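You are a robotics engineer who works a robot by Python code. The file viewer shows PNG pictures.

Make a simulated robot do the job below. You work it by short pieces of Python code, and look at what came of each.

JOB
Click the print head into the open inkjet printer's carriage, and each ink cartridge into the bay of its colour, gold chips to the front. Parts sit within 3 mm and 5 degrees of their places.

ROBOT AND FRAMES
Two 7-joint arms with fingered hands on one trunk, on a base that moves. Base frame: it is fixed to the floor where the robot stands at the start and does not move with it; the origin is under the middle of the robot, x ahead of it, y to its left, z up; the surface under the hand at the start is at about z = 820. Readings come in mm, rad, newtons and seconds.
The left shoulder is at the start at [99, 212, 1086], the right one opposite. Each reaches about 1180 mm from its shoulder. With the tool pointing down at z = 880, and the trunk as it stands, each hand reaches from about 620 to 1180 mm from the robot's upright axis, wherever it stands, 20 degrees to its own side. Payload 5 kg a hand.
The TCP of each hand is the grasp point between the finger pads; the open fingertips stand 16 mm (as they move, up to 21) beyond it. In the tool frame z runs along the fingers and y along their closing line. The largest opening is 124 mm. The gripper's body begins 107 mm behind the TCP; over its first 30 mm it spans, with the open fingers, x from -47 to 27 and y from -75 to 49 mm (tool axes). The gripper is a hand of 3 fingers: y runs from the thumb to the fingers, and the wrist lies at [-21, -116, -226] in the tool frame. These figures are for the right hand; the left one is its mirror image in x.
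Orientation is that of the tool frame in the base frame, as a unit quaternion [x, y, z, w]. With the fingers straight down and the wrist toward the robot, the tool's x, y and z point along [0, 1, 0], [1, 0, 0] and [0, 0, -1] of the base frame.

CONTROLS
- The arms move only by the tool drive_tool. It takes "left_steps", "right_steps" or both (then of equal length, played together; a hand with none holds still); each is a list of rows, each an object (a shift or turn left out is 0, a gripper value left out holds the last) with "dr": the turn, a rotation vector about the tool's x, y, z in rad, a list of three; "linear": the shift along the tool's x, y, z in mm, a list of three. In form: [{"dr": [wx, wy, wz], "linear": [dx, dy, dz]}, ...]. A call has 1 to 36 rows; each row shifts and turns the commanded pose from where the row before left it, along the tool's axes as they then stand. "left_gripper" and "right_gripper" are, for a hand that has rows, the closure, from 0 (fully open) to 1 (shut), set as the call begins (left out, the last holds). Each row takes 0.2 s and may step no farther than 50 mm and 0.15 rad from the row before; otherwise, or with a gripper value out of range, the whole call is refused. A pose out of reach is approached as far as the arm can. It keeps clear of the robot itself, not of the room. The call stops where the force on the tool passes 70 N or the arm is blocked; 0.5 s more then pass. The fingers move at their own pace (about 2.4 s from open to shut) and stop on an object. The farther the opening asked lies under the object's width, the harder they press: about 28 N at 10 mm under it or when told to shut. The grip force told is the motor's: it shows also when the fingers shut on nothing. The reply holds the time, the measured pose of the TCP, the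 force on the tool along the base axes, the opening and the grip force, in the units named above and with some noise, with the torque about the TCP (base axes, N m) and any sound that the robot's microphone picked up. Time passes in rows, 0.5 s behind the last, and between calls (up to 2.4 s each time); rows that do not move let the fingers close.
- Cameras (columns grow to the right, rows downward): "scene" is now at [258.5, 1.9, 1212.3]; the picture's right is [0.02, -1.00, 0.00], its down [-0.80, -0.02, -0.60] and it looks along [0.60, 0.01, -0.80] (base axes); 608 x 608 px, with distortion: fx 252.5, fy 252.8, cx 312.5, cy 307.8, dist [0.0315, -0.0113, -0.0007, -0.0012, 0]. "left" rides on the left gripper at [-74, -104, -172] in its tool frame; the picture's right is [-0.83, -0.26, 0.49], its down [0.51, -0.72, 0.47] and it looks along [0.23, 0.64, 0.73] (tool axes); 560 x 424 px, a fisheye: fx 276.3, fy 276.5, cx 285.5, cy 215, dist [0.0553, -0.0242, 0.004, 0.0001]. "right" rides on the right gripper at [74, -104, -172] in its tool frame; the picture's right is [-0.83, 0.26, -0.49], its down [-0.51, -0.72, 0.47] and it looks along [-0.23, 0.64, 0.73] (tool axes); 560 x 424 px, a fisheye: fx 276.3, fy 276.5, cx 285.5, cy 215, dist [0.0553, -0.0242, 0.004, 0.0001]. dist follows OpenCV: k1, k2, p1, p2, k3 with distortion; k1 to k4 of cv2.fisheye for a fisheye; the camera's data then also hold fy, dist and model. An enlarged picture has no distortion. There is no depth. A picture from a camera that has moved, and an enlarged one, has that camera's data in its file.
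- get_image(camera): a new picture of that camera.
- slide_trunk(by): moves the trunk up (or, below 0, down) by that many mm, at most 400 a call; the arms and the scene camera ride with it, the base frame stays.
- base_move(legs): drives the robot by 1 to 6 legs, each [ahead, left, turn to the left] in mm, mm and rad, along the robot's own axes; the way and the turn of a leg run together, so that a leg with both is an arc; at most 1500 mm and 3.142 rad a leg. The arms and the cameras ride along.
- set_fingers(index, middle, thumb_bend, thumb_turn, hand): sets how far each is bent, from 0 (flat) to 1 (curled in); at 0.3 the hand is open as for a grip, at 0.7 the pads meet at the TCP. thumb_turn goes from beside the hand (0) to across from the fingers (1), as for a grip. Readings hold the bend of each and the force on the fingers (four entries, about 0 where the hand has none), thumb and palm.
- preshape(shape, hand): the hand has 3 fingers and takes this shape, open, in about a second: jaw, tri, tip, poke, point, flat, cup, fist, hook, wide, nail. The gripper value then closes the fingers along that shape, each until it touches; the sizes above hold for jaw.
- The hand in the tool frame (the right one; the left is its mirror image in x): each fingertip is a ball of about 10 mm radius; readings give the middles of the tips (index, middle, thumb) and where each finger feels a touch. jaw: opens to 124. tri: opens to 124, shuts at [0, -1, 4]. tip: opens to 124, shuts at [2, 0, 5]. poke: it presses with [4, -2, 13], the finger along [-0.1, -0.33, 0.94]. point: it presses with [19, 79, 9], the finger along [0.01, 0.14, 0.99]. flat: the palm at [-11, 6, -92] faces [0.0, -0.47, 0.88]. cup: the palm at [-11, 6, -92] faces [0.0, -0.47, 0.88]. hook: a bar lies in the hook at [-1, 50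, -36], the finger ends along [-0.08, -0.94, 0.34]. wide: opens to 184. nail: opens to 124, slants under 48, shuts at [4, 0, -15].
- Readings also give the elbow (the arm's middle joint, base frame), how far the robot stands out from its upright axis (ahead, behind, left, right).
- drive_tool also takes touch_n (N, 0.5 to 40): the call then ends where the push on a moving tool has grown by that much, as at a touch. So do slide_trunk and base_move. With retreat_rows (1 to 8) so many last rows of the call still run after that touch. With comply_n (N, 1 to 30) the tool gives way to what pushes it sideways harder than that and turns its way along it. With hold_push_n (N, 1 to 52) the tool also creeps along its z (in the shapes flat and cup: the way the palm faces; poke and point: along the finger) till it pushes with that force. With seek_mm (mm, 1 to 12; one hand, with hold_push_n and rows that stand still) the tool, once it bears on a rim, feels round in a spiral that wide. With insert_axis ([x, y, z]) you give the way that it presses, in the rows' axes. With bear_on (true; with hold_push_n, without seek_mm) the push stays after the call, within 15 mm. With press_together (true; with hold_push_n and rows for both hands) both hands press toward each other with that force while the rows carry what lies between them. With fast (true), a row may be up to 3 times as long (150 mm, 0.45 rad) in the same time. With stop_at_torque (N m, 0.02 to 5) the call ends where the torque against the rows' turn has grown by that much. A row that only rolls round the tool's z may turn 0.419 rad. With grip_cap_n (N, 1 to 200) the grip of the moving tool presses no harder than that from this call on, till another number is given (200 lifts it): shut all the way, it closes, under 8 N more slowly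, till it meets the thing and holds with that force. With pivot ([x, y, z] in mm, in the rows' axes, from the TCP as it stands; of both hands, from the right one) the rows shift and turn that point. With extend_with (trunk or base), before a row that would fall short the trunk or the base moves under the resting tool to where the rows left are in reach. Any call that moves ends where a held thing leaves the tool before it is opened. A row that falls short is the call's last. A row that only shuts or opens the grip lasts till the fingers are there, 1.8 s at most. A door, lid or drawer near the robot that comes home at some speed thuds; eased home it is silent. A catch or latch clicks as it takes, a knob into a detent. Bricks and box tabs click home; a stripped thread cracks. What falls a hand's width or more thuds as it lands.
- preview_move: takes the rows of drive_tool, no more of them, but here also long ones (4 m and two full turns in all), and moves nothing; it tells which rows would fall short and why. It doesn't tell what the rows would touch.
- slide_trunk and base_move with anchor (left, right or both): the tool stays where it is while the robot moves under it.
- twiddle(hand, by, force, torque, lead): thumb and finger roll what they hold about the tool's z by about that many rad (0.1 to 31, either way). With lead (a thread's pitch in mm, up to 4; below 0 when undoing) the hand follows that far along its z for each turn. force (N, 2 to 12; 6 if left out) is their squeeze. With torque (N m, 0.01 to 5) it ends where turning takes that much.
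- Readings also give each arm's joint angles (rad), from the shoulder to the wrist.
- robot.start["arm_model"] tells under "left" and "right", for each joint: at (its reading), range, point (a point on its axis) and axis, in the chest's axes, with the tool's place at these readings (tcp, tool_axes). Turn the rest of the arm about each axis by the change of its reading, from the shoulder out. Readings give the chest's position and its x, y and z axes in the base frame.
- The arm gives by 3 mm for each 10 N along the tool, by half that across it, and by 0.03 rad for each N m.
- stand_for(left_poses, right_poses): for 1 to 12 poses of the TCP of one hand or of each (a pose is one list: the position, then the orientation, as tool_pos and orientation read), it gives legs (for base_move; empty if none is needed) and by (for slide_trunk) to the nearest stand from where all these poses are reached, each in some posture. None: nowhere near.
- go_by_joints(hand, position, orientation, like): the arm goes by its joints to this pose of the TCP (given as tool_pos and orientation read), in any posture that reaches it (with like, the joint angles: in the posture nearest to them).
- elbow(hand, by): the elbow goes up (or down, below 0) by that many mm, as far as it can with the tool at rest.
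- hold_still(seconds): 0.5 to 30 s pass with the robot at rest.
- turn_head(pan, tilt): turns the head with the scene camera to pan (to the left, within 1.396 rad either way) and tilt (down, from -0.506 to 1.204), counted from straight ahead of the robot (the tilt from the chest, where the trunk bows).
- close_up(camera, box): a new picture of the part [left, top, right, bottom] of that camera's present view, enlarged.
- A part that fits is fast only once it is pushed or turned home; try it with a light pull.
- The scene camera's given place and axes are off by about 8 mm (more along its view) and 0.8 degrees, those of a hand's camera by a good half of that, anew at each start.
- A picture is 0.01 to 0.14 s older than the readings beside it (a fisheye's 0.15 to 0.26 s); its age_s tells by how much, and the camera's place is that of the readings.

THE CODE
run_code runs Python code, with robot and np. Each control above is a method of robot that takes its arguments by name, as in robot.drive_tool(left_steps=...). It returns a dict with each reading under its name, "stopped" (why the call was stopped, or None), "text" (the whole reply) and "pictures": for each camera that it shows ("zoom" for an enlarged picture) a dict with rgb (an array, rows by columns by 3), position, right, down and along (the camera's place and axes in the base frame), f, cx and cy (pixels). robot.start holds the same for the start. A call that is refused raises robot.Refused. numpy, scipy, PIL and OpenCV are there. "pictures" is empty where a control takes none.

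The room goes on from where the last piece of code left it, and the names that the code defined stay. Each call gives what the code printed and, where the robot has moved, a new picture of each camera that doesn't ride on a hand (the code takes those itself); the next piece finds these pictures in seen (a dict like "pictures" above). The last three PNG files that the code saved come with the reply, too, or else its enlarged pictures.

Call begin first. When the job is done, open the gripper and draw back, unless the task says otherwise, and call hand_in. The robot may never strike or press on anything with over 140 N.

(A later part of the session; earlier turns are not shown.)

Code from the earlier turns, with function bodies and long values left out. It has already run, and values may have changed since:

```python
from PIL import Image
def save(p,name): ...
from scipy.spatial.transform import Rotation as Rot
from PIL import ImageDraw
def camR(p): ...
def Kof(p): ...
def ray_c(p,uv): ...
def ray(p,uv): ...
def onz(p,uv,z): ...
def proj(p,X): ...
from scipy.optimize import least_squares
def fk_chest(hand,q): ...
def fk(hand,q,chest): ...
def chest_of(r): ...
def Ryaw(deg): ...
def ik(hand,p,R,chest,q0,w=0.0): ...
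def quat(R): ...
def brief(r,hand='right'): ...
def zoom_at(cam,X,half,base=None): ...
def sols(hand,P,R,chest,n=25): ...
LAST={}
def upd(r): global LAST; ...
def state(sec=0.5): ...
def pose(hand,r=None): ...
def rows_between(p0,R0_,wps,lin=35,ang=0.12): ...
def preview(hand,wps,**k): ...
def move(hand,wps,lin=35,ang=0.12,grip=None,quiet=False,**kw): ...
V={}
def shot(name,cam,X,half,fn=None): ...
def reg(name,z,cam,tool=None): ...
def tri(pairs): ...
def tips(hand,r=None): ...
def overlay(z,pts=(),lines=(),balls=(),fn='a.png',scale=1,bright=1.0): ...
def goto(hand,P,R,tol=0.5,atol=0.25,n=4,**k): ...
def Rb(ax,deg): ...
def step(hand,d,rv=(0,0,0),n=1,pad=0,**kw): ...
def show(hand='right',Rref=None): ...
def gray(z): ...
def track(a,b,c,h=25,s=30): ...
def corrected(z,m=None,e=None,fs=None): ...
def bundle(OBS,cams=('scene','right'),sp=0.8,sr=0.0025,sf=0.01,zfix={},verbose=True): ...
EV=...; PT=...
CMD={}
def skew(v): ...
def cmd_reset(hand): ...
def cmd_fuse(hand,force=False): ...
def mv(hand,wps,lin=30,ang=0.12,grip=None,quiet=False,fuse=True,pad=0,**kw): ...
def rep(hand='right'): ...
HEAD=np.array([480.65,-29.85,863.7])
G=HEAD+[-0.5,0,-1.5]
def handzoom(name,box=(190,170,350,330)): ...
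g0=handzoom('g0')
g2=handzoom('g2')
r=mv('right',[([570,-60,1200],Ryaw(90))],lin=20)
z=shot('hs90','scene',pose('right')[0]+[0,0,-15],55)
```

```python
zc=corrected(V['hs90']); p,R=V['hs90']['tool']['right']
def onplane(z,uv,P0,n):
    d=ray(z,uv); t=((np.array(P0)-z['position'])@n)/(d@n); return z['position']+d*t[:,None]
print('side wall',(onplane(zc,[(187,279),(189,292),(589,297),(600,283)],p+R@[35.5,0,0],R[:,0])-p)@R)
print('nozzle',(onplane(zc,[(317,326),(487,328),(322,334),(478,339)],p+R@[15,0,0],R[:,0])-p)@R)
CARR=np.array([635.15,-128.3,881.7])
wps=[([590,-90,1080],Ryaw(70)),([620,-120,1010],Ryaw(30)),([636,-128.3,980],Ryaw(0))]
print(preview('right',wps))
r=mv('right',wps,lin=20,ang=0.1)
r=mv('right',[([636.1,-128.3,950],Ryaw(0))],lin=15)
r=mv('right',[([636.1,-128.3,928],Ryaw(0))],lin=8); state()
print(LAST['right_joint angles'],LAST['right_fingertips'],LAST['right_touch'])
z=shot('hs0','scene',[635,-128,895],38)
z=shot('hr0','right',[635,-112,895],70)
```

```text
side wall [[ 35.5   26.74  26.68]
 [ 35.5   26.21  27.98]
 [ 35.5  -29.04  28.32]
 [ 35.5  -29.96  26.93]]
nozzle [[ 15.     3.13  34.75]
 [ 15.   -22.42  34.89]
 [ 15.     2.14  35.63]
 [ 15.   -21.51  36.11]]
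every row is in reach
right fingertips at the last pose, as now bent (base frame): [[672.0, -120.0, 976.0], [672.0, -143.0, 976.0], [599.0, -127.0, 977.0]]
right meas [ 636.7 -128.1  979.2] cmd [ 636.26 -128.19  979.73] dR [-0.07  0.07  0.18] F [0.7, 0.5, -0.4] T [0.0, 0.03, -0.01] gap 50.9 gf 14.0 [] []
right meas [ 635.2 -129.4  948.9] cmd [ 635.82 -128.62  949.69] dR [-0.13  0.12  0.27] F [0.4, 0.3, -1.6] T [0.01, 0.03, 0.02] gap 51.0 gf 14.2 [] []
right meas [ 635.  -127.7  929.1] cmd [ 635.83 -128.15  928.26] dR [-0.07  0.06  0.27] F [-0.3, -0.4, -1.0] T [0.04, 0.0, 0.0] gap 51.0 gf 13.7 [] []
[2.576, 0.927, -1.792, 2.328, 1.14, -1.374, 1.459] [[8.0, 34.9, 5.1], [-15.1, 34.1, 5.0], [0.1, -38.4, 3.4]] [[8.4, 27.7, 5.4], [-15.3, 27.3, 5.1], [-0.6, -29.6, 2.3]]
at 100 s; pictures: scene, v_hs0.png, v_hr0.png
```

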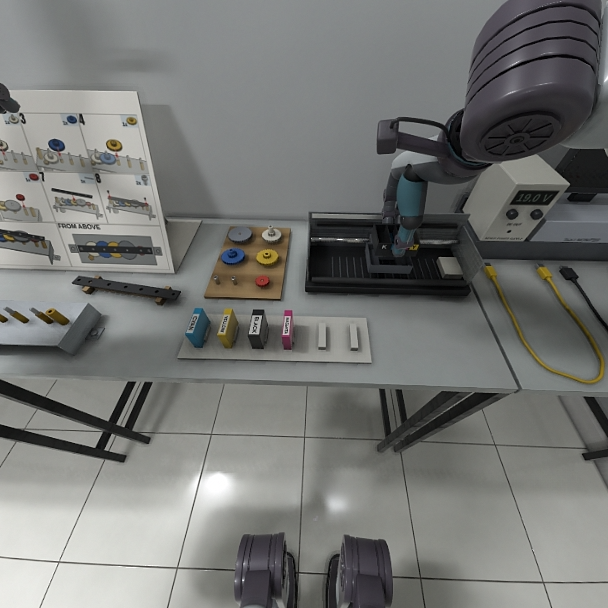

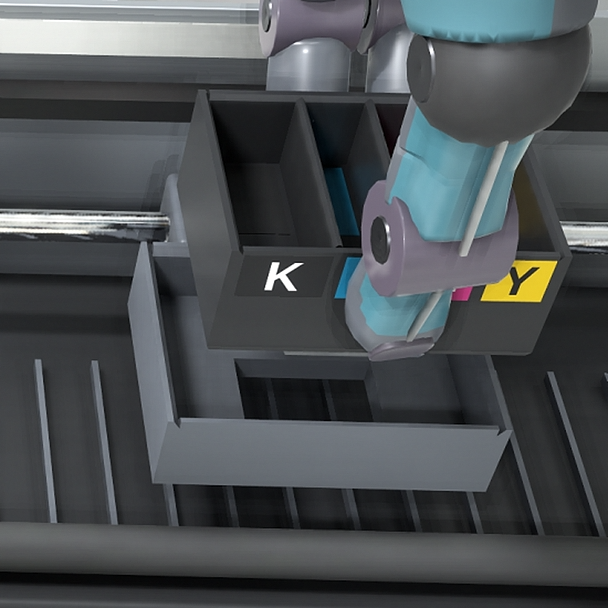

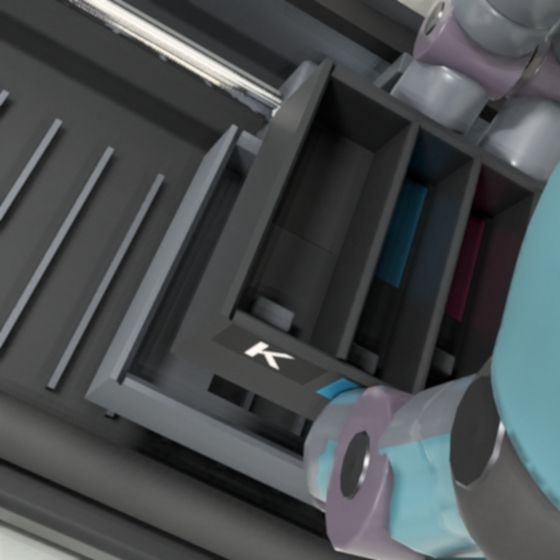

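```python
def fitrel(obs,model,P0,R0_,sP=(3,3,3),sR=(2,2,2),sp=1.0,sr=0.003,verbose=True,px=1.2):
    # obs: {view:{name:uv}}, names in PT are fixed, names in model ride on the object
    views=list(obs)
    def un(x): return P0+x[:3]*sP, Rot.from_rotvec(np.radians(x[3:6]*sR)).as_matrix()@R0_, x[6:].reshape(-1,6)*[sp,sp,sp,sr,sr,sr]
    def f(x,show=False):
        P,R,E=un(x); res=[x]
        for i,v in enumerate(views):
            z=corrected(V[v],e=E[i]); X=[P+R@np.array(model[k]) if k in model else PT[k] for k in obs[v]]
            d=proj(z,X)-np.array(list(obs[v].values()),float); res.append(d.ravel()/px)
            if show: print(v,{k:tuple(np.round(a,1).tolist()) for k,a in zip(obs[v],d)})
        return np.concatenate(res)
    s=least_squares(f,np.zeros(6+6*len(views)),loss='soft_l1',f_scale=2)
    P,R,E=un(s.x)
    if verbose: f(s.x,True)
    sd=np.sqrt(np.diag(np.linalg.inv(s.jac.T@s.jac)))[:6]*np.r_[sP,sR]
    print('P',P,'rot',np.degrees(Rot.from_matrix(R@R0_.T).as_rotvec()),'sd',sd)
    return P,R,dict(zip(views,E))
a,b=28.45,35.55
HM=dict(h_fl=(a,b,0),h_fr=(a,-b,0),h_nl=(-a,b,0),h_nr=(-a,-b,0),hb_nl=(-a,b,-26.1),hb_nr=(-a,-b,-26.1),hb_fl=(a,b,-26.1))
def crop(z,c,h=30,s=8,bright=1.4):
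    x,y=int(c[0]),int(c[1]); im=Image.fromarray(np.clip(255*(z['rgb']/255.)**(1/bright),0,255).astype(np.uint8)).crop((x-h,y-h,x+h+1,y+h+1)).resize(((2*h+1)*s,)*2,Image.BICUBIC)
    d=ImageDraw.Draw(im); u=(c[0]-x+h+.5)*s; v=(c[1]-y+h+.5)*s
    for q in ((-14,-4),(4,14)): d.line([u+q[0],v,u+q[1],v],fill=(255,0,0)); d.line([u,v+q[0],u,v+q[1]],fill=(255,0,0))
    return im
def sheet(obs,fn='a.png',h=16,s=6,cols=5,bright=1.4):
    items=[(v,k,c) for v in obs for k,c in obs[v].items()]; w=(2*h+1)*s
    S=Image.new('RGB',(w*cols,w*int(np.ceil(len(items)/cols))))
    for i,(v,k,c) in enumerate(items):
        im=crop(V[v],c,h,s,bright); ImageDraw.Draw(im).text((3,3),f'{v} {k} {c}',fill=(255,255,0)); S.paste(im,(w*(i%cols),w*(i//cols)))
    S.save(fn)
ob={'hs0':dict(C_fl=(143,241),C_nl=(170,422),C_nr=(513,431),Cb_nl=(153,483),Cb_nr=(486,491),Ho_fl=(234,358),h_fl=(198,89),h_nl=(234,251),h_nr=(573,258),hb_nl=(206,345),hb_nr=(534,352)),
    'hr0':dict(C_fl=(234,125),C_nl=(111,378),Cb_nl=(85,397),Ho_nl=(207,391),h_fl=(326,58),h_nl=(218,312),hb_nl=(171,351))}
sheet(ob)
P,R,E=fitrel(ob,HM,CMD['right']['p']+[-1,0,1.5],np.eye(3))
print(CMD['right']['p'],CARR)
```

```text
hs0 {'C_fl': (-0.9, 0.0), 'C_nl': (-0.5, -0.5), 'C_nr': (0.5, 0.5), 'Cb_nl': (0.0, 0.3), 'Cb_nr': (1.6, 1.2), 'Ho_fl': (1.1, 0.3), 'h_fl': (2.4, -0.2), 'h_nl': (-1.5, -0.0), 'h_nr': (-1.7, -1.2), 'hb_nl': (2.0, 0.4), 'hb_nr': (-3.1, -0.8)}
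hr0 {'C_fl': (-1.0, -0.4), 'C_nl': (-0.8, -0.5), 'Cb_nl': (0.1, 0.0), 'Ho_nl': (1.2, -1.3), 'h_fl': (0.2, 1.3), 'h_nl': (0.9, 0.6), 'hb_nl': (-0.7, 0.1)}
P [ 634.02 -129.07  929.16] rot [-0.2   0.07  0.19] sd [0.38 0.2  0.42 0.33 0.34 0.29]
[ 635.83 -128.15  928.26] [ 635.15 -128.3   881.7 ]
at 100 s; pictures: a.png
```

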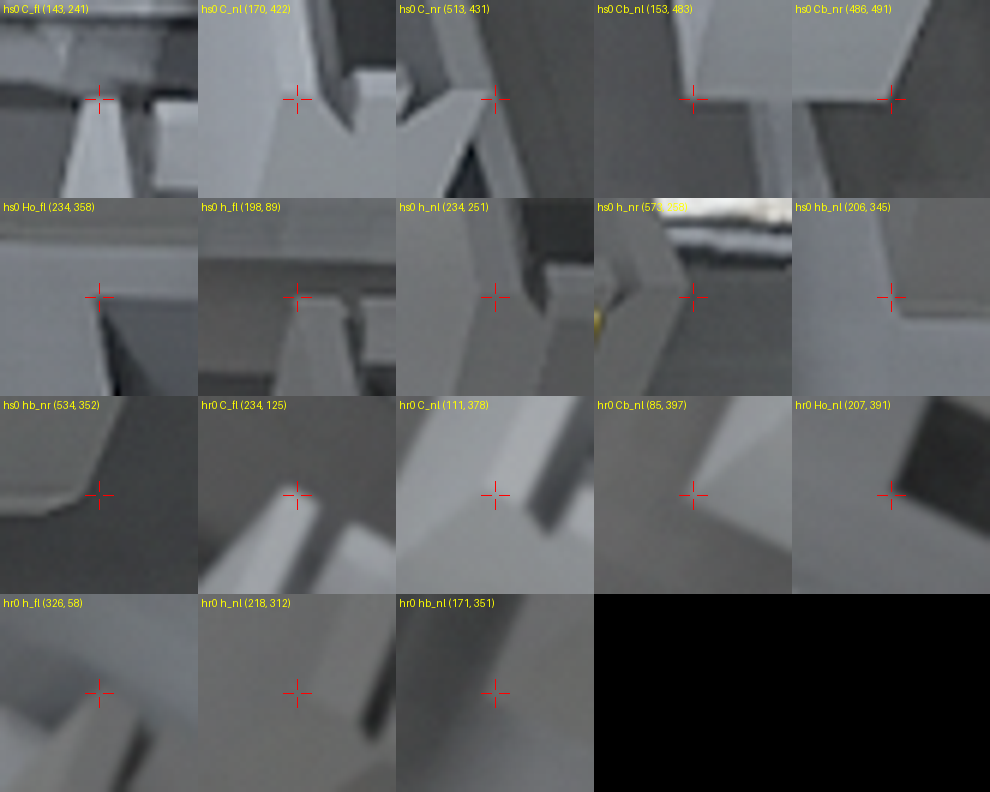

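```python
def rel(hand,d,rv=(0,0,0),**k):
    c=CMD[hand]; k.setdefault('fuse',False)
    return mv(hand,[(c['p']+np.array(d,float),Rot.from_rotvec(np.radians(rv)).as_matrix()@c['R'])],**k)
r=rel('right',[1.1,0.75,-16],lin=4,touch_n=3); state()
z=shot('hs1','scene',[635,-128,890],38)
z=shot('hr1','right',[632,-105,890],60)
```

```text
right meas [ 637.2 -128.7  913.1] cmd [ 636.93 -127.4   912.26] dR [-0.15  0.14  0.27] F [-0.2, 0.2, -1.6] T [0.0, -0.01, 0.0] gap 51.0 gf 14.0 [] []
at 102 s; pictures: scene, v_hs1.png, v_hr1.png
```

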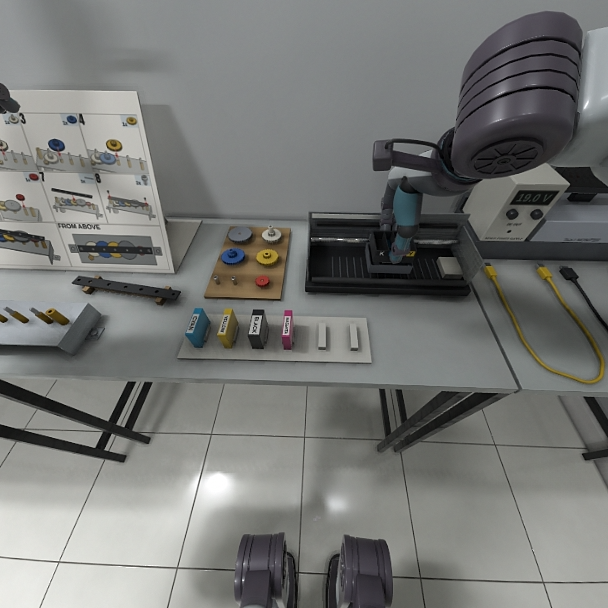

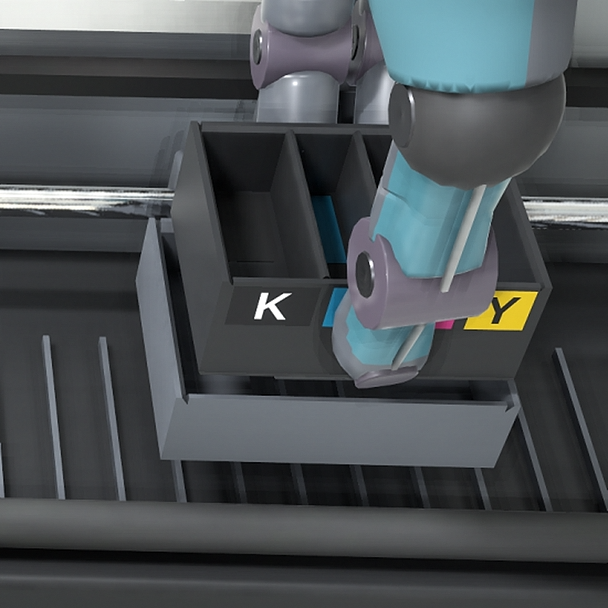

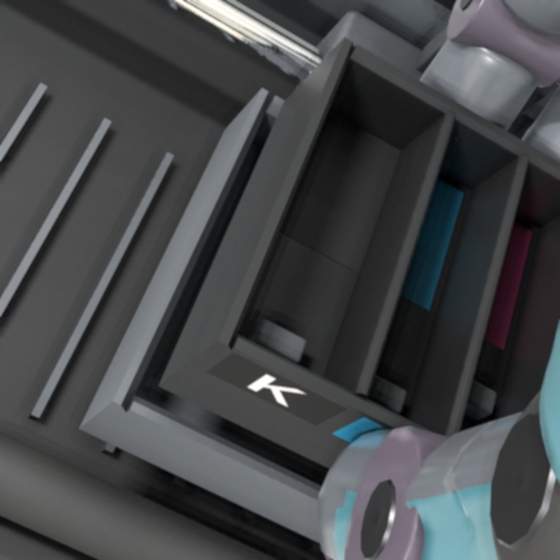

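```python
ob={'hs1':dict(C_fl=(150,217),C_nl=(176,399),C_nr=(520,407),Cb_nl=(160,459),Cb_nr=(494,467),h_fl=(191,121),h_nl=(221,283),h_nr=(552,290),hb_nl=(199,373),hb_nr=(516,376)),
    'hr1':dict(C_fl=(262,88),C_nl=(111,403),Cb_nl=(80,428),h_fl=(345,39),h_nl=(219,342),hb_nl=(159,385))}
sheet(ob)
P,R,E=fitrel(ob,HM,CMD['right']['p']+[-1,0,1.5],np.eye(3))
print(CMD['right']['p'],CARR)
```

```text
hs1 {'C_fl': (-1.3, 0.5), 'C_nl': (0.2, -1.1), 'C_nr': (0.5, 0.3), 'Cb_nl': (-0.1, 0.8), 'Cb_nr': (0.8, 1.0), 'h_fl': (1.2, -0.2), 'h_nl': (1.2, 0.5), 'h_nr': (-1.2, -1.9), 'hb_nl': (0.6, -0.8), 'hb_nr': (-2.8, 0.8)}
hr1 {'C_fl': (-0.3, -0.1), 'C_nl': (1.7, -0.7), 'Cb_nl': (-1.0, -0.0), 'h_fl': (0.1, 0.5), 'h_nl': (-1.5, -0.5), 'hb_nl': (1.1, 1.0)}
P [ 635.25 -129.02  913.1 ] rot [-0.29 -0.28  0.23] sd [0.36 0.18 0.43 0.34 0.34 0.26]
[ 636.93 -127.4   912.26] [ 635.15 -128.3   881.7 ]
at 102 s; pictures: a.png
```

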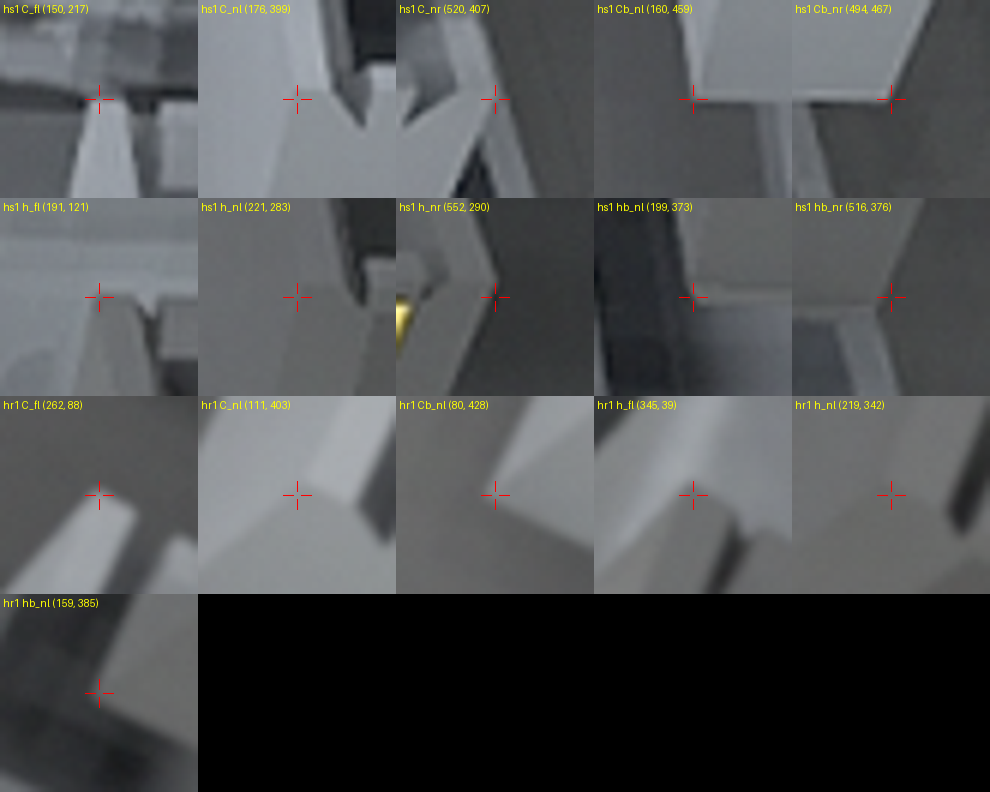

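```python
r=rel('right',[0,0.6,-2],lin=2,touch_n=4)
r=rel('right',[0,0,-5],lin=1,touch_n=4,pad=3); print(r.get('right_mean force'))
if not r['stopped']:
    r=rel('right',[0,0,-5],lin=1,touch_n=4,pad=3); print(r.get('right_mean force'))
r=state(1); print(r.get('right_mean force'),r['right_touch'],r['right_finger forces'])
z=shot('hs2','scene',[635,-128,890],38)
z=shot('hr2','right',[645,-110,890],70)
```

```text
right meas [ 636.8 -127.   910.2] cmd [ 636.93 -126.8   910.26] dR [-0.15  0.14  0.27] F [-0.3, 0.7, -1.1] T [-0.01, 0.03, -0.01] gap 51.0 gf 14.0 [] []
right meas [ 637.6 -127.1  907.3] cmd [ 636.93 -126.8   907.3 ] dR [-0.15 -0.34  0.11] F [-0.6, -0.1, 0.4] T [-0.02, -0.06, -0.01] gap 51.0 gf 14.1 ["stopped in row 7 (right hand): the force on the tool changed by as much as was asked; the commanded pose now lies on the row's line, as far along as the tool got"] []
[0.09, 0.15, 3.84]
[-0.2, -0.2, 0.19] [[8.4, 28.2, 5.9], [-14.5, 28.5, 5.0], [-0.9, -30.3, 2.1]] [8.6, 5.7, 0.1, 0.0, 13.1, 0.0]
at 106 s; pictures: scene, v_hs2.png, v_hr2.png
```

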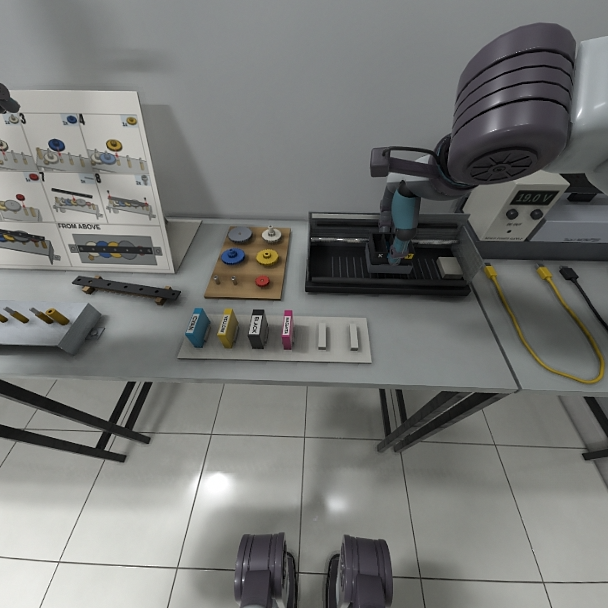

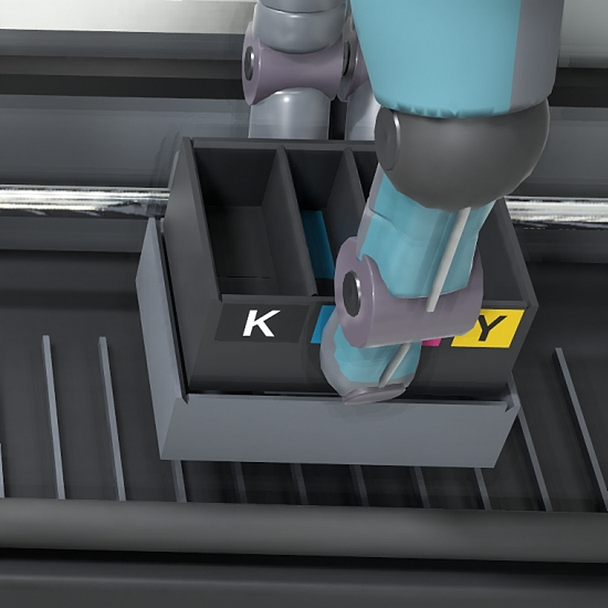

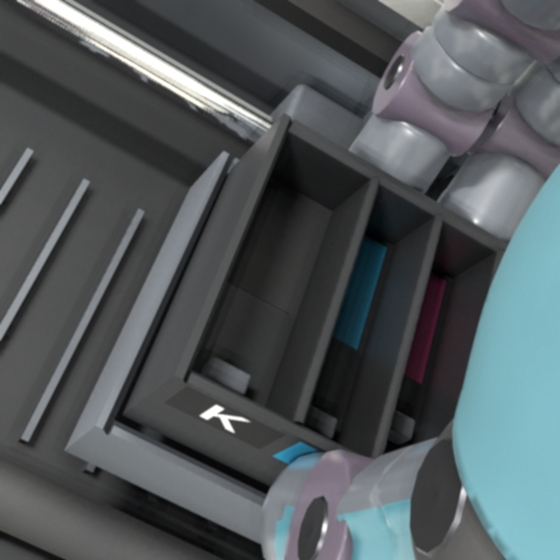

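```python
def cz(v): return corrected(V[v],e=EV.get(v))
print('floor s',onz(cz('s_carr'),[(149,228),(436,235)],868))
print('floor r0',onz(cz('r0_carr'),[(197,131),(412,236),(73,334),(345,450)],868))
print('floor z5',onz(cz('z5'),[(255,163),(410,233),(157,331),(355,403)],868))
ob={'hs2':dict(C_fl=(149,217),C_nl=(175,398),C_nr=(520,406),Cb_nl=(160,459),Cb_nr=(494,467),h_fl=(183,137),h_nl=(213,298),h_nr=(540,304),hb_nl=(190,389),hb_nr=(503,395)),
    'hr2':dict(C_fl=(223,151),C_nl=(91,428),Cb_nl=(66,448),h_fl=(284,114),h_nl=(172,378),hb_nl=(122,412))}
sheet(ob)
P,R,E=fitrel(ob,HM,CMD['right']['p']+[-1,0,1.5],np.eye(3))
overlay(V['r0_carr'],fn='b.png',scale=2,bright=1.3)
z=shot('hr2b','right',[606,-93,882],25); overlay(z,fn='c.png',bright=1.5)
```

```text
floor s [[ 663.99  -95.83  868.  ]
 [ 663.57 -164.59  868.  ]]
floor r0 [[ 663.91  -97.33  868.  ]
 [ 663.98 -163.4   868.  ]
 [ 608.82  -92.8   868.  ]
 [ 608.96 -164.45  868.  ]]
floor z5 [[ 664.33  -96.07  868.  ]
 [ 663.65 -161.89  868.  ]
 [ 606.59  -93.32  868.  ]
 [ 607.53 -166.15  868.  ]]
hs2 {'C_fl': (-0.7, 0.3), 'C_nl': (1.0, -0.4), 'C_nr': (0.3, 0.8), 'Cb_nl': (-0.2, 0.6), 'Cb_nr': (0.7, 0.6), 'h_fl': (1.3, -0.5), 'h_nl': (-0.2, 1.4), 'h_nr': (-1.3, 1.0), 'hb_nl': (0.5, -2.4), 'hb_nr': (-1.3, -2.8)}
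hr2 {'C_fl': (-0.4, -0.5), 'C_nl': (3.4, -2.4), 'Cb_nl': (-2.6, 0.8), 'h_fl': (-0.4, 1.3), 'h_nl': (0.3, -1.5), 'hb_nl': (0.0, 3.0)}
P [ 634.98 -127.98  908.58] rot [-0.18 -0.41  0.06] sd [0.44 0.21 0.49 0.32 0.41 0.27]
at 106 s; pictures: b.png, v_hr2b.png, c.png
```

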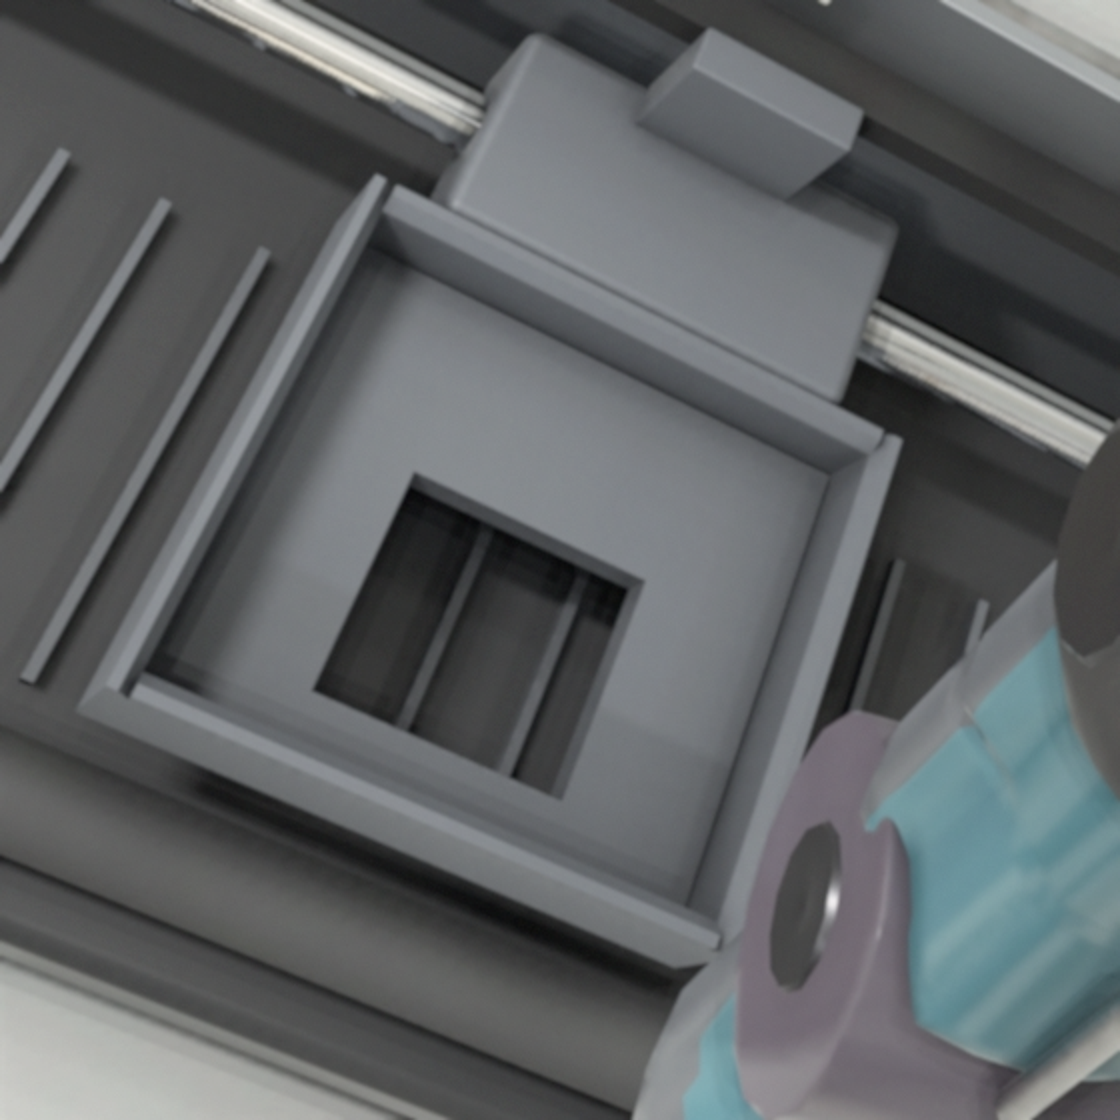

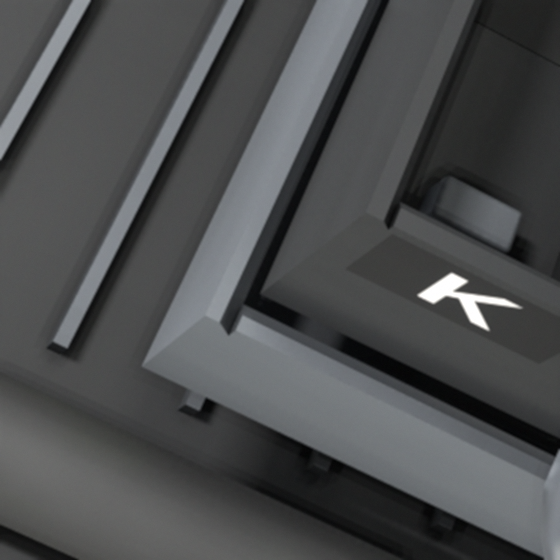

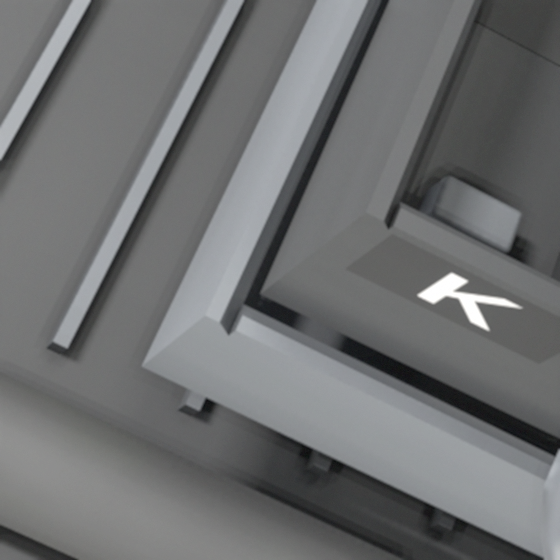

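```python
def ft(hand='right',n=4):
    F=[];T=[]
    for i in range(n):
        r=state(0.5); F.append(r.get(hand+'_mean force',r[hand+'_ft_force'])); T.append(r[hand+'_wrist_torque'])
    return np.mean(F,0),np.mean(T,0)
F0,T0=ft(n=6); print(F0,T0.round(3).tolist())
r=rel('right',[0,0,-2],lin=1)
F1,T1=ft(n=6); print(F1,T1.round(3).tolist(),pose('right')[0])
print('dF',F1-F0,'dT',(T1-T0).round(3).tolist())
```

```text
[ 0.04 -0.13  0.61] [-0.017, -0.068, -0.025]
right meas [ 638.1 -127.1  907. ] cmd [ 636.93 -126.8   905.3 ] dR [-0.15 -0.51  0.11] F [-2.0, -0.4, 1.9] T [-0.05, -0.16, -0.04] gap 50.9 gf 14.4 [] []
[-1.85 -0.48  3.28] [-0.047, -0.185, -0.033] [ 638.5 -127.4  906.9]
dF [-1.89 -0.35  2.67] dT [-0.03, -0.117, -0.008]
at 113 s; pictures: scene
```

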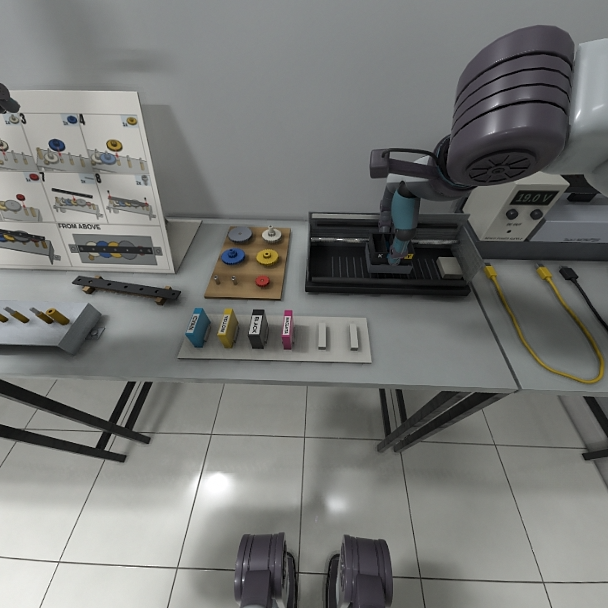

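```python
print([l for l in LAST['text'].split('\n') if l.startswith('right')])
r=rel('right',[0,0,3],lin=1.5)
for n,(a_,b_) in dict(blk_fl=((161,101),(268,17)),tab_base_l=((232,112),(319,60)),tab_base_r=((332,116),(394,99)),tab_top_nl=((254,39),(347,37)),tab_top_nr=((354,41),(425,75)),blk_fr=((399,106),(449,113))).items():
    print(n,tri([(cz('s_carr'),a_),(cz('r0_carr'),b_)]))
z=shot('t','right',[675,-135,895],35); overlay(z,fn='c.png',bright=1.3)
```

```text
['right_tool_pos: [638.5, -127.4, 906.9]', 'right_orientation: [0.706, 0.708, 0.002, 0.005]', 'right_ft_force: [-1.8, 0.6, 3.2]', 'right_mean force: [-1.09, -0.84, 3.49]', 'right_wrist_torque: [-0.04, -0.19, -0.07]', 'right_finger_gap: 50.8', 'right_grip_force: 13.7', 'right_shape: jaw', 'right_bend: [0.54, 0.54, 0.54, 1.0]', 'right_finger forces: [8.2, 9.0, 0.0, 0.1, 14.0, 0.0]', 'right_fingertips: [[8.2, 33.5, 4.9], [-15.1, 34.1, 5.0], [-0.3, -38.3, 4.2]]', 'right_touch: [[8.3, 26.9, 5.7], [-15.4, 26.6, 4.6], [-0.2, -29.7, 4.0]]', 'right_joint angles: [2.534, 0.922, -1.805, 2.335, 1.075, -1.368, 1.484]', 'right_elbow: [402.2, -571.8, 1178.2]']
right meas [ 638.4 -127.7  908.2] cmd [ 636.93 -126.8   908.3 ] dR [-0.15 -0.34  0.27] F [-1.5, 0.6, -1.7] T [-0.01, -0.03, 0.0] gap 50.8 gf 13.7 [] []
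blk_fl [695.98 -99.54 880.8 ]
tab_base_l [ 691.49 -116.73  881.29]
tab_base_r [ 691.96 -141.11  880.36]
tab_top_nl [ 689.45 -116.85  903.66]
tab_top_nr [ 690.87 -140.57  902.64]
blk_fr [ 695.81 -157.85  880.77]
at 113 s; pictures: scene, v_t.png, c.png
```

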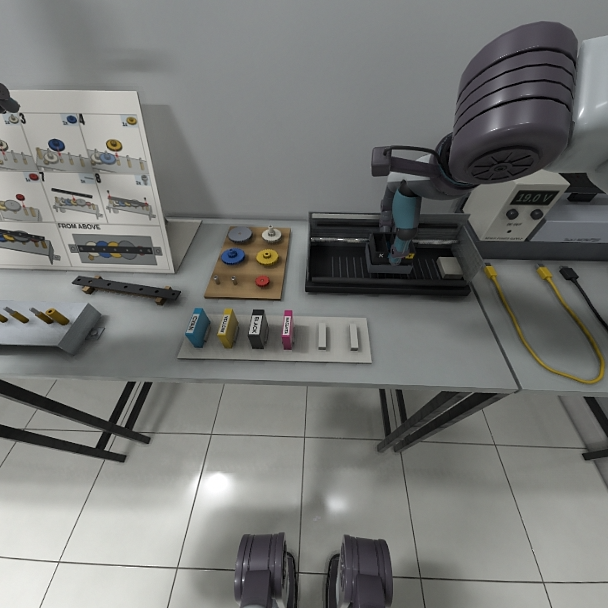

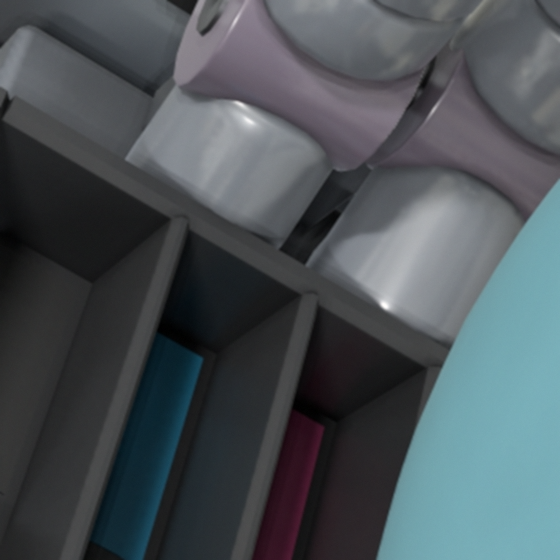

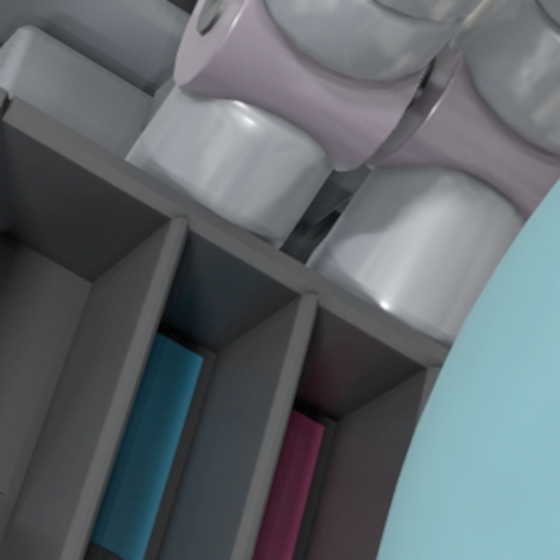

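```python
r=rel('right',[0,0,20],lin=5); r=mv('right',[([636,-128,980],Ryaw(0))],lin=15)
r=mv('right',[([610,-115,1000],Ryaw(40)),([540,-70,990],Ryaw(120)),([481,-30,950],Ryaw(180))],lin=20,ang=0.1)
r=mv('right',[(G+[-0.5,0,45],Ryaw(180))],lin=15); r=mv('right',[(G+[-0.5,0,20],Ryaw(180))],lin=10); r=mv('right',[(G+[-0.5,0,8],Ryaw(180))],lin=4,touch_n=3)
g3=handzoom('g3'); Image.fromarray(np.hstack([g0['rgb'],g3['rgb']])).save('a.png')
print(LAST['right_joint angles'])
```

```text
right meas [ 637.1 -124.5  929.2] cmd [ 636.93 -126.8   928.3 ] dR [-0.23 -0.26  0.11] F [0.5, 0.0, -0.3] T [0.0, -0.01, -0.02] gap 50.8 gf 14.2 [] []
right meas [ 637.4 -129.6  980.2] cmd [ 636.43 -128.48  980.14] dR [-0.07 -0.07  0.13] F [-0.2, 0.2, 0.1] T [0.0, -0.03, 0.01] gap 50.8 gf 14.0 [] []
right meas [481.1 -30.2 950.7] cmd [481.07 -30.04 950.26] dR [-0.19 -0.2  -0.13] F [-0.5, -0.8, -0.3] T [0.0, 0.03, -0.01] gap 50.6 gf 14.0 [] []
right meas [480.3 -30.8 905.5] cmd [479.85 -30.21 906.53] dR [-0.31 -0.18  0.13] F [0.8, 0.1, 0.0] T [0.01, 0.0, -0.02] gap 50.6 gf 14.4 [] []
right meas [479.7 -29.7 882.4] cmd [479.68 -29.82 882.25] dR [-0.   -0.13  0.07] F [-0.4, -0.8, -1.0] T [-0.02, -0.01, -0.01] gap 50.6 gf 14.0 [] []
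right meas [479.2 -28.4 868.7] cmd [479.57 -29.54 869.84] dR [-0.01 -0.14  0.07] F [0.0, -0.9, -0.5] T [0.01, 0.0, 0.04] gap 50.6 gf 14.4 [] []
[2.155, 0.579, -1.499, 2.061, 2.203, -1.674, -1.611]
at 126 s; pictures: scene, a.png
```

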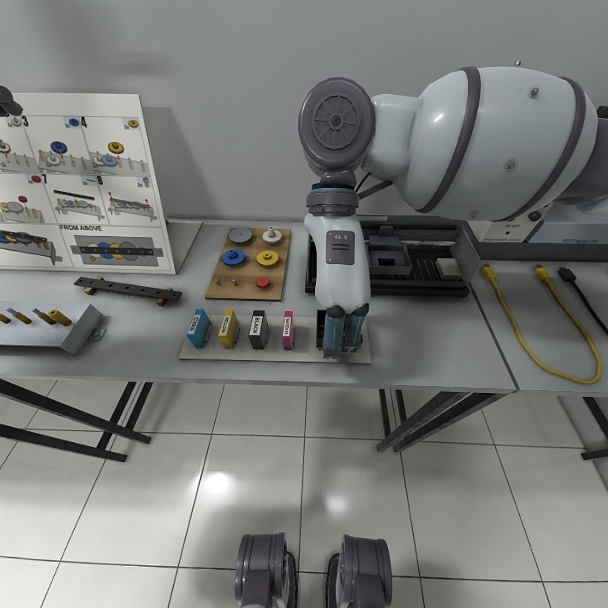

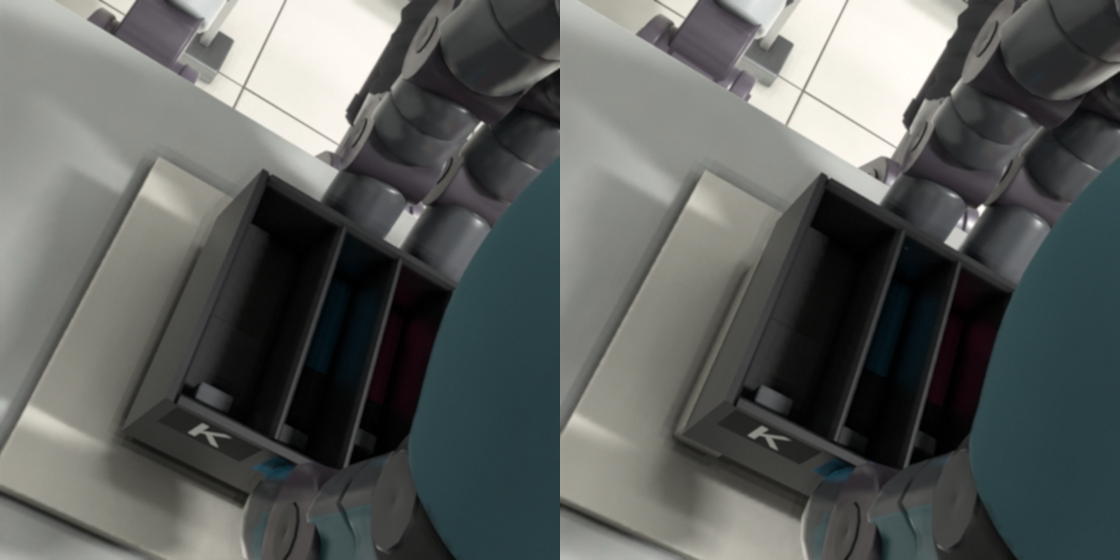

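```python
r=rel('right',[0,0,-11],lin=1,touch_n=2.5,pad=2)
print(r['right_finger forces'])
def grip(hand,val,pad=5,**k):
    r=mv(hand,[(CMD[hand]['p'],CMD[hand]['R'])],grip=val,pad=pad,fuse=False,**k); print('   ',r[hand+'_finger forces'],r[hand+'_fingertips'],r.get(hand+'_touch')); return r
r=grip('right',0.44)
g4=handzoom('g4')
r=mv('right',[(G+[-0.5,12,0],Ryaw(180))],lin=4,touch_n=3,fuse=False)
r=grip('right',0.70,grip_cap_n=16)
g5=handzoom('g5'); Image.fromarray(np.hstack([g4['rgb'],g5['rgb']])).save('a.png')
```

```text
right meas [479.5 -29.8 862.1] cmd [479.57 -29.54 862.1 ] dR [-0.01 -0.14  0.07] F [0.2, -0.3, 1.4] T [0.02, 0.03, -0.03] gap 50.9 gf 14.3 ["stopped in row 10 (right hand): the force on the tool changed by as much as was asked; the commanded pose now lies on the row's line, as far along as the tool got"] []
[9.4, 4.9, 0.0, 0.1, 14.1, 0.0]
right meas [479.5 -29.9 862. ] cmd [479.57 -29.54 862.1 ] dR [-0.01 -0.14  0.07] F [-0.4, -0.2, -0.2] T [-0.01, -0.01, 0.0] gap 69.7 gf 0.1 [] []
    [0.0, 0.1, 0.0, 0.0, 0.0, 0.1] [[8.3, 45.2, 5.1], [-15.5, 44.0, 4.9], [-0.3, -45.3, 4.4]] None
right meas [479.1 -16.9 861.9] cmd [479.65 -17.85 862.2 ] dR [-0.   -0.16  0.08] F [0.5, -0.1, 0.8] T [-0.01, 0.0, -0.01] gap 69.7 gf 0.0 [] []
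right meas [479.  -17.4 861.6] cmd [479.65 -17.85 862.2 ] dR [-0.   -0.16  0.08] F [0.7, 0.2, 0.1] T [-0.01, -0.01, -0.01] gap 51.7 gf 16.1 [] []
    [9.6, 5.5, 0.0, 0.0, 15.0, 0.1] [[8.1, 34.8, 5.0], [-16.4, 35.0, 5.0], [0.8, -37.5, 3.0]] [[8.5, 28.2, 5.2], [-15.9, 28.2, 5.5], [0.1, -30.0, 2.3]]
at 134 s; pictures: scene, a.png
```

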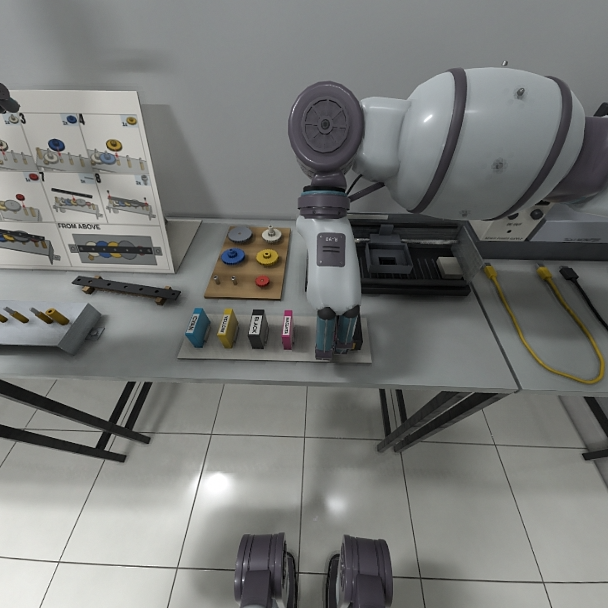

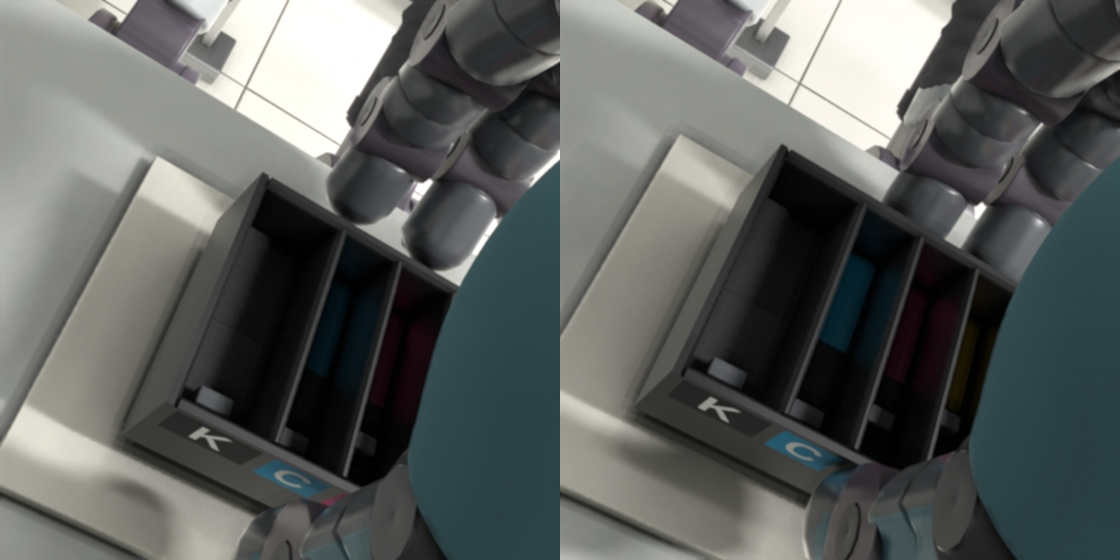

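```python
r=rel('right',[0,0,24],lin=6); r=rel('right',[0,0,66],lin=20,fuse=True)
r=mv('right',[([540,-70,990],Ryaw(120)),([610,-120,1000],Ryaw(40)),([637,-139,980],Ryaw(0))],lin=20,ang=0.1)
r=mv('right',[([636.8,-139.3,950],Ryaw(0))],lin=15)
r=mv('right',[([636.8,-139.3,930],Ryaw(0))],lin=8)
r=mv('right',[([636.8,-139.3,914],Ryaw(0))],lin=4,touch_n=3); state()
print(LAST['right_joint angles'],LAST['right_fingertips'],LAST['right_touch'])
g6=handzoom('g6'); Image.fromarray(np.hstack([g5['rgb'],g6['rgb']])).save('a.png')
z=shot('hs1','scene',[635,-128,890],38)
z=shot('hr1','right',[632,-105,890],60)
```

```text
right meas [479.4 -17.2 887. ] cmd [479.65 -17.85 886.2 ] dR [-0.   -0.16  0.08] F [0.1, -0.3, 0.0] T [0.0, -0.04, 0.0] gap 51.7 gf 16.1 [] []
right meas [478.  -17.7 951.7] cmd [479.13 -17.81 951.85] dR [ 0.   -0.12  0.06] F [0.2, -0.9, -1.6] T [0.0, -0.02, 0.03] gap 51.7 gf 15.8 [] []
right meas [ 637.4 -138.5  980.3] cmd [ 637.12 -138.88  980.09] dR [ 0.2   0.07 -0.14] F [-0.6, -0.5, -1.2] T [0.0, -0.03, -0.01] gap 50.7 gf 15.8 [] []
right meas [ 636.4 -139.8  948.7] cmd [ 636.69 -139.45  949.53] dR [ 0.13 -0.01  0.01] F [-0.2, 0.4, -1.3] T [0.02, -0.01, 0.01] gap 51.0 gf 16.4 [] []
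right meas [ 639.  -138.8  930.2] cmd [ 637.33 -139.15  930.05] dR [0.13 0.01 0.06] F [0.7, -1.2, -0.2] T [-0.04, 0.03, 0.0] gap 51.4 gf 16.3 [] []
right meas [ 635.5 -139.1  914.7] cmd [ 636.53 -139.28  914.17] dR [-0.27 -0.    0.  ] F [-0.1, 0.0, 0.7] T [0.02, -0.04, 0.0] gap 51.4 gf 16.3 [] []
[2.534, 0.953, -1.792, 2.335, 1.098, -1.37, 1.45] [[8.1, 34.8, 5.0], [-14.8, 34.3, 4.8], [-0.4, -37.1, 3.8]] [[7.6, 28.4, 5.2], [-14.6, 28.0, 4.6], [-1.1, -30.4, 3.9]]
at 147 s; pictures: scene, a.png, v_hs1.png, v_hr1.png
```

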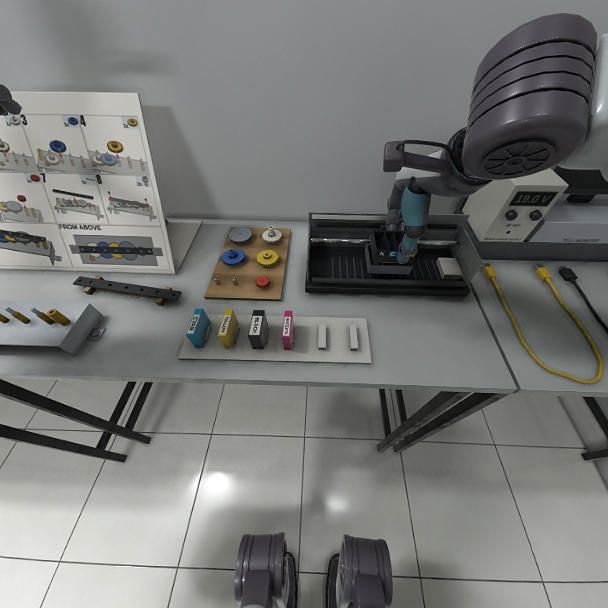

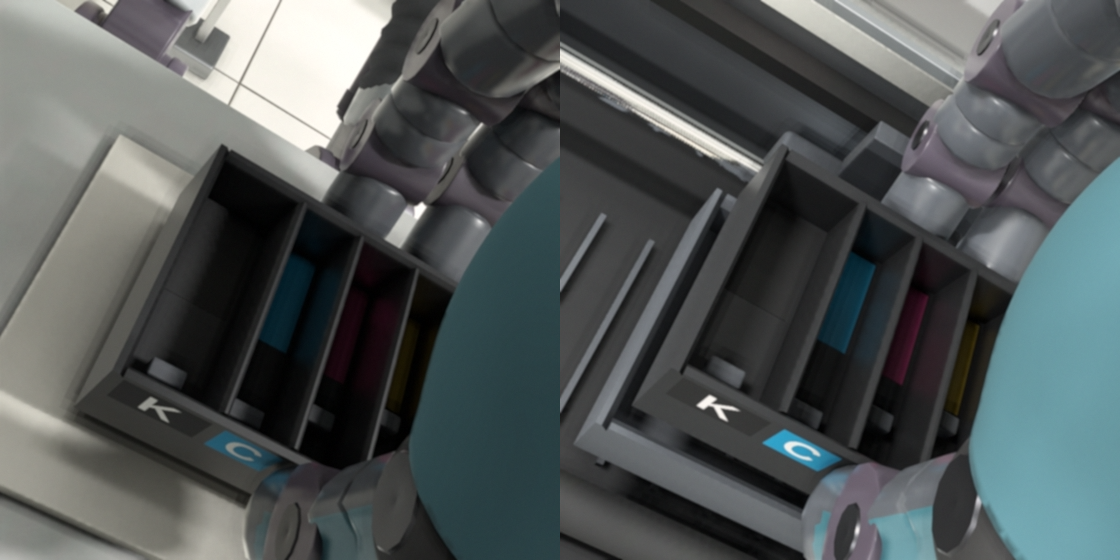

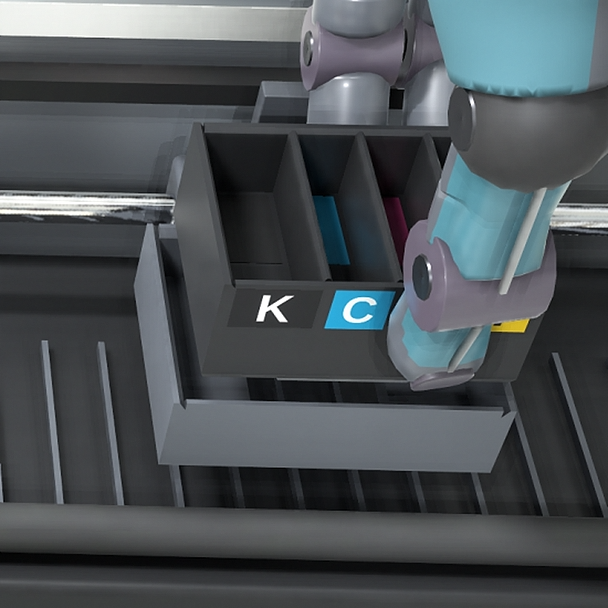

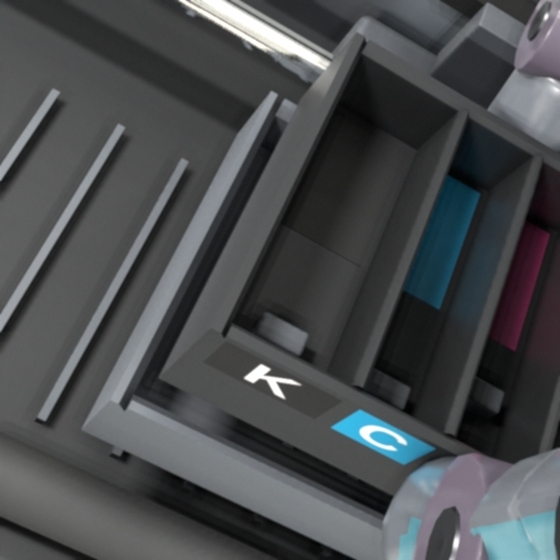

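```python
ob={'hs1':dict(C_fl=(147,223),C_nl=(174,403),C_nr=(516,412),Cb_nl=(158,464),Cb_nr=(490,472),h_fl=(194,122),h_nl=(224,284),hb_nl=(202,373),hb_nr=(517,379)),
    'hr1':dict(C_fl=(272,92),C_nl=(111,401),Cb_nl=(83,429),h_fl=(357,33),h_nl=(211,328),hb_nl=(159,378))}
sheet(ob)
P,R,E=fitrel(ob,HM,CMD['right']['p']+[-1,12,1.5],np.eye(3))
print(CMD['right']['p'],CARR)
```

```text
hs1 {'C_fl': (0.6, 0.5), 'C_nl': (1.0, 0.3), 'C_nr': (1.0, 0.7), 'Cb_nl': (0.8, 0.6), 'Cb_nr': (1.5, 0.9), 'h_fl': (1.1, -0.3), 'h_nl': (-2.7, -0.6), 'hb_nl': (-2.3, -1.1), 'hb_nr': (-3.2, -1.0)}
hr1 {'C_fl': (-0.5, -1.8), 'C_nl': (-0.4, -1.2), 'Cb_nl': (-1.2, -0.8), 'h_fl': (-0.6, 1.5), 'h_nl': (0.4, 0.7), 'hb_nl': (3.1, 1.4)}
P [ 634.93 -129.29  914.98] rot [-0.8  -0.2  -0.69] sd [0.38 0.19 0.46 0.39 0.36 0.27]
[ 636.53 -139.28  914.17] [ 635.15 -128.3   881.7 ]
at 147 s; pictures: a.png
```

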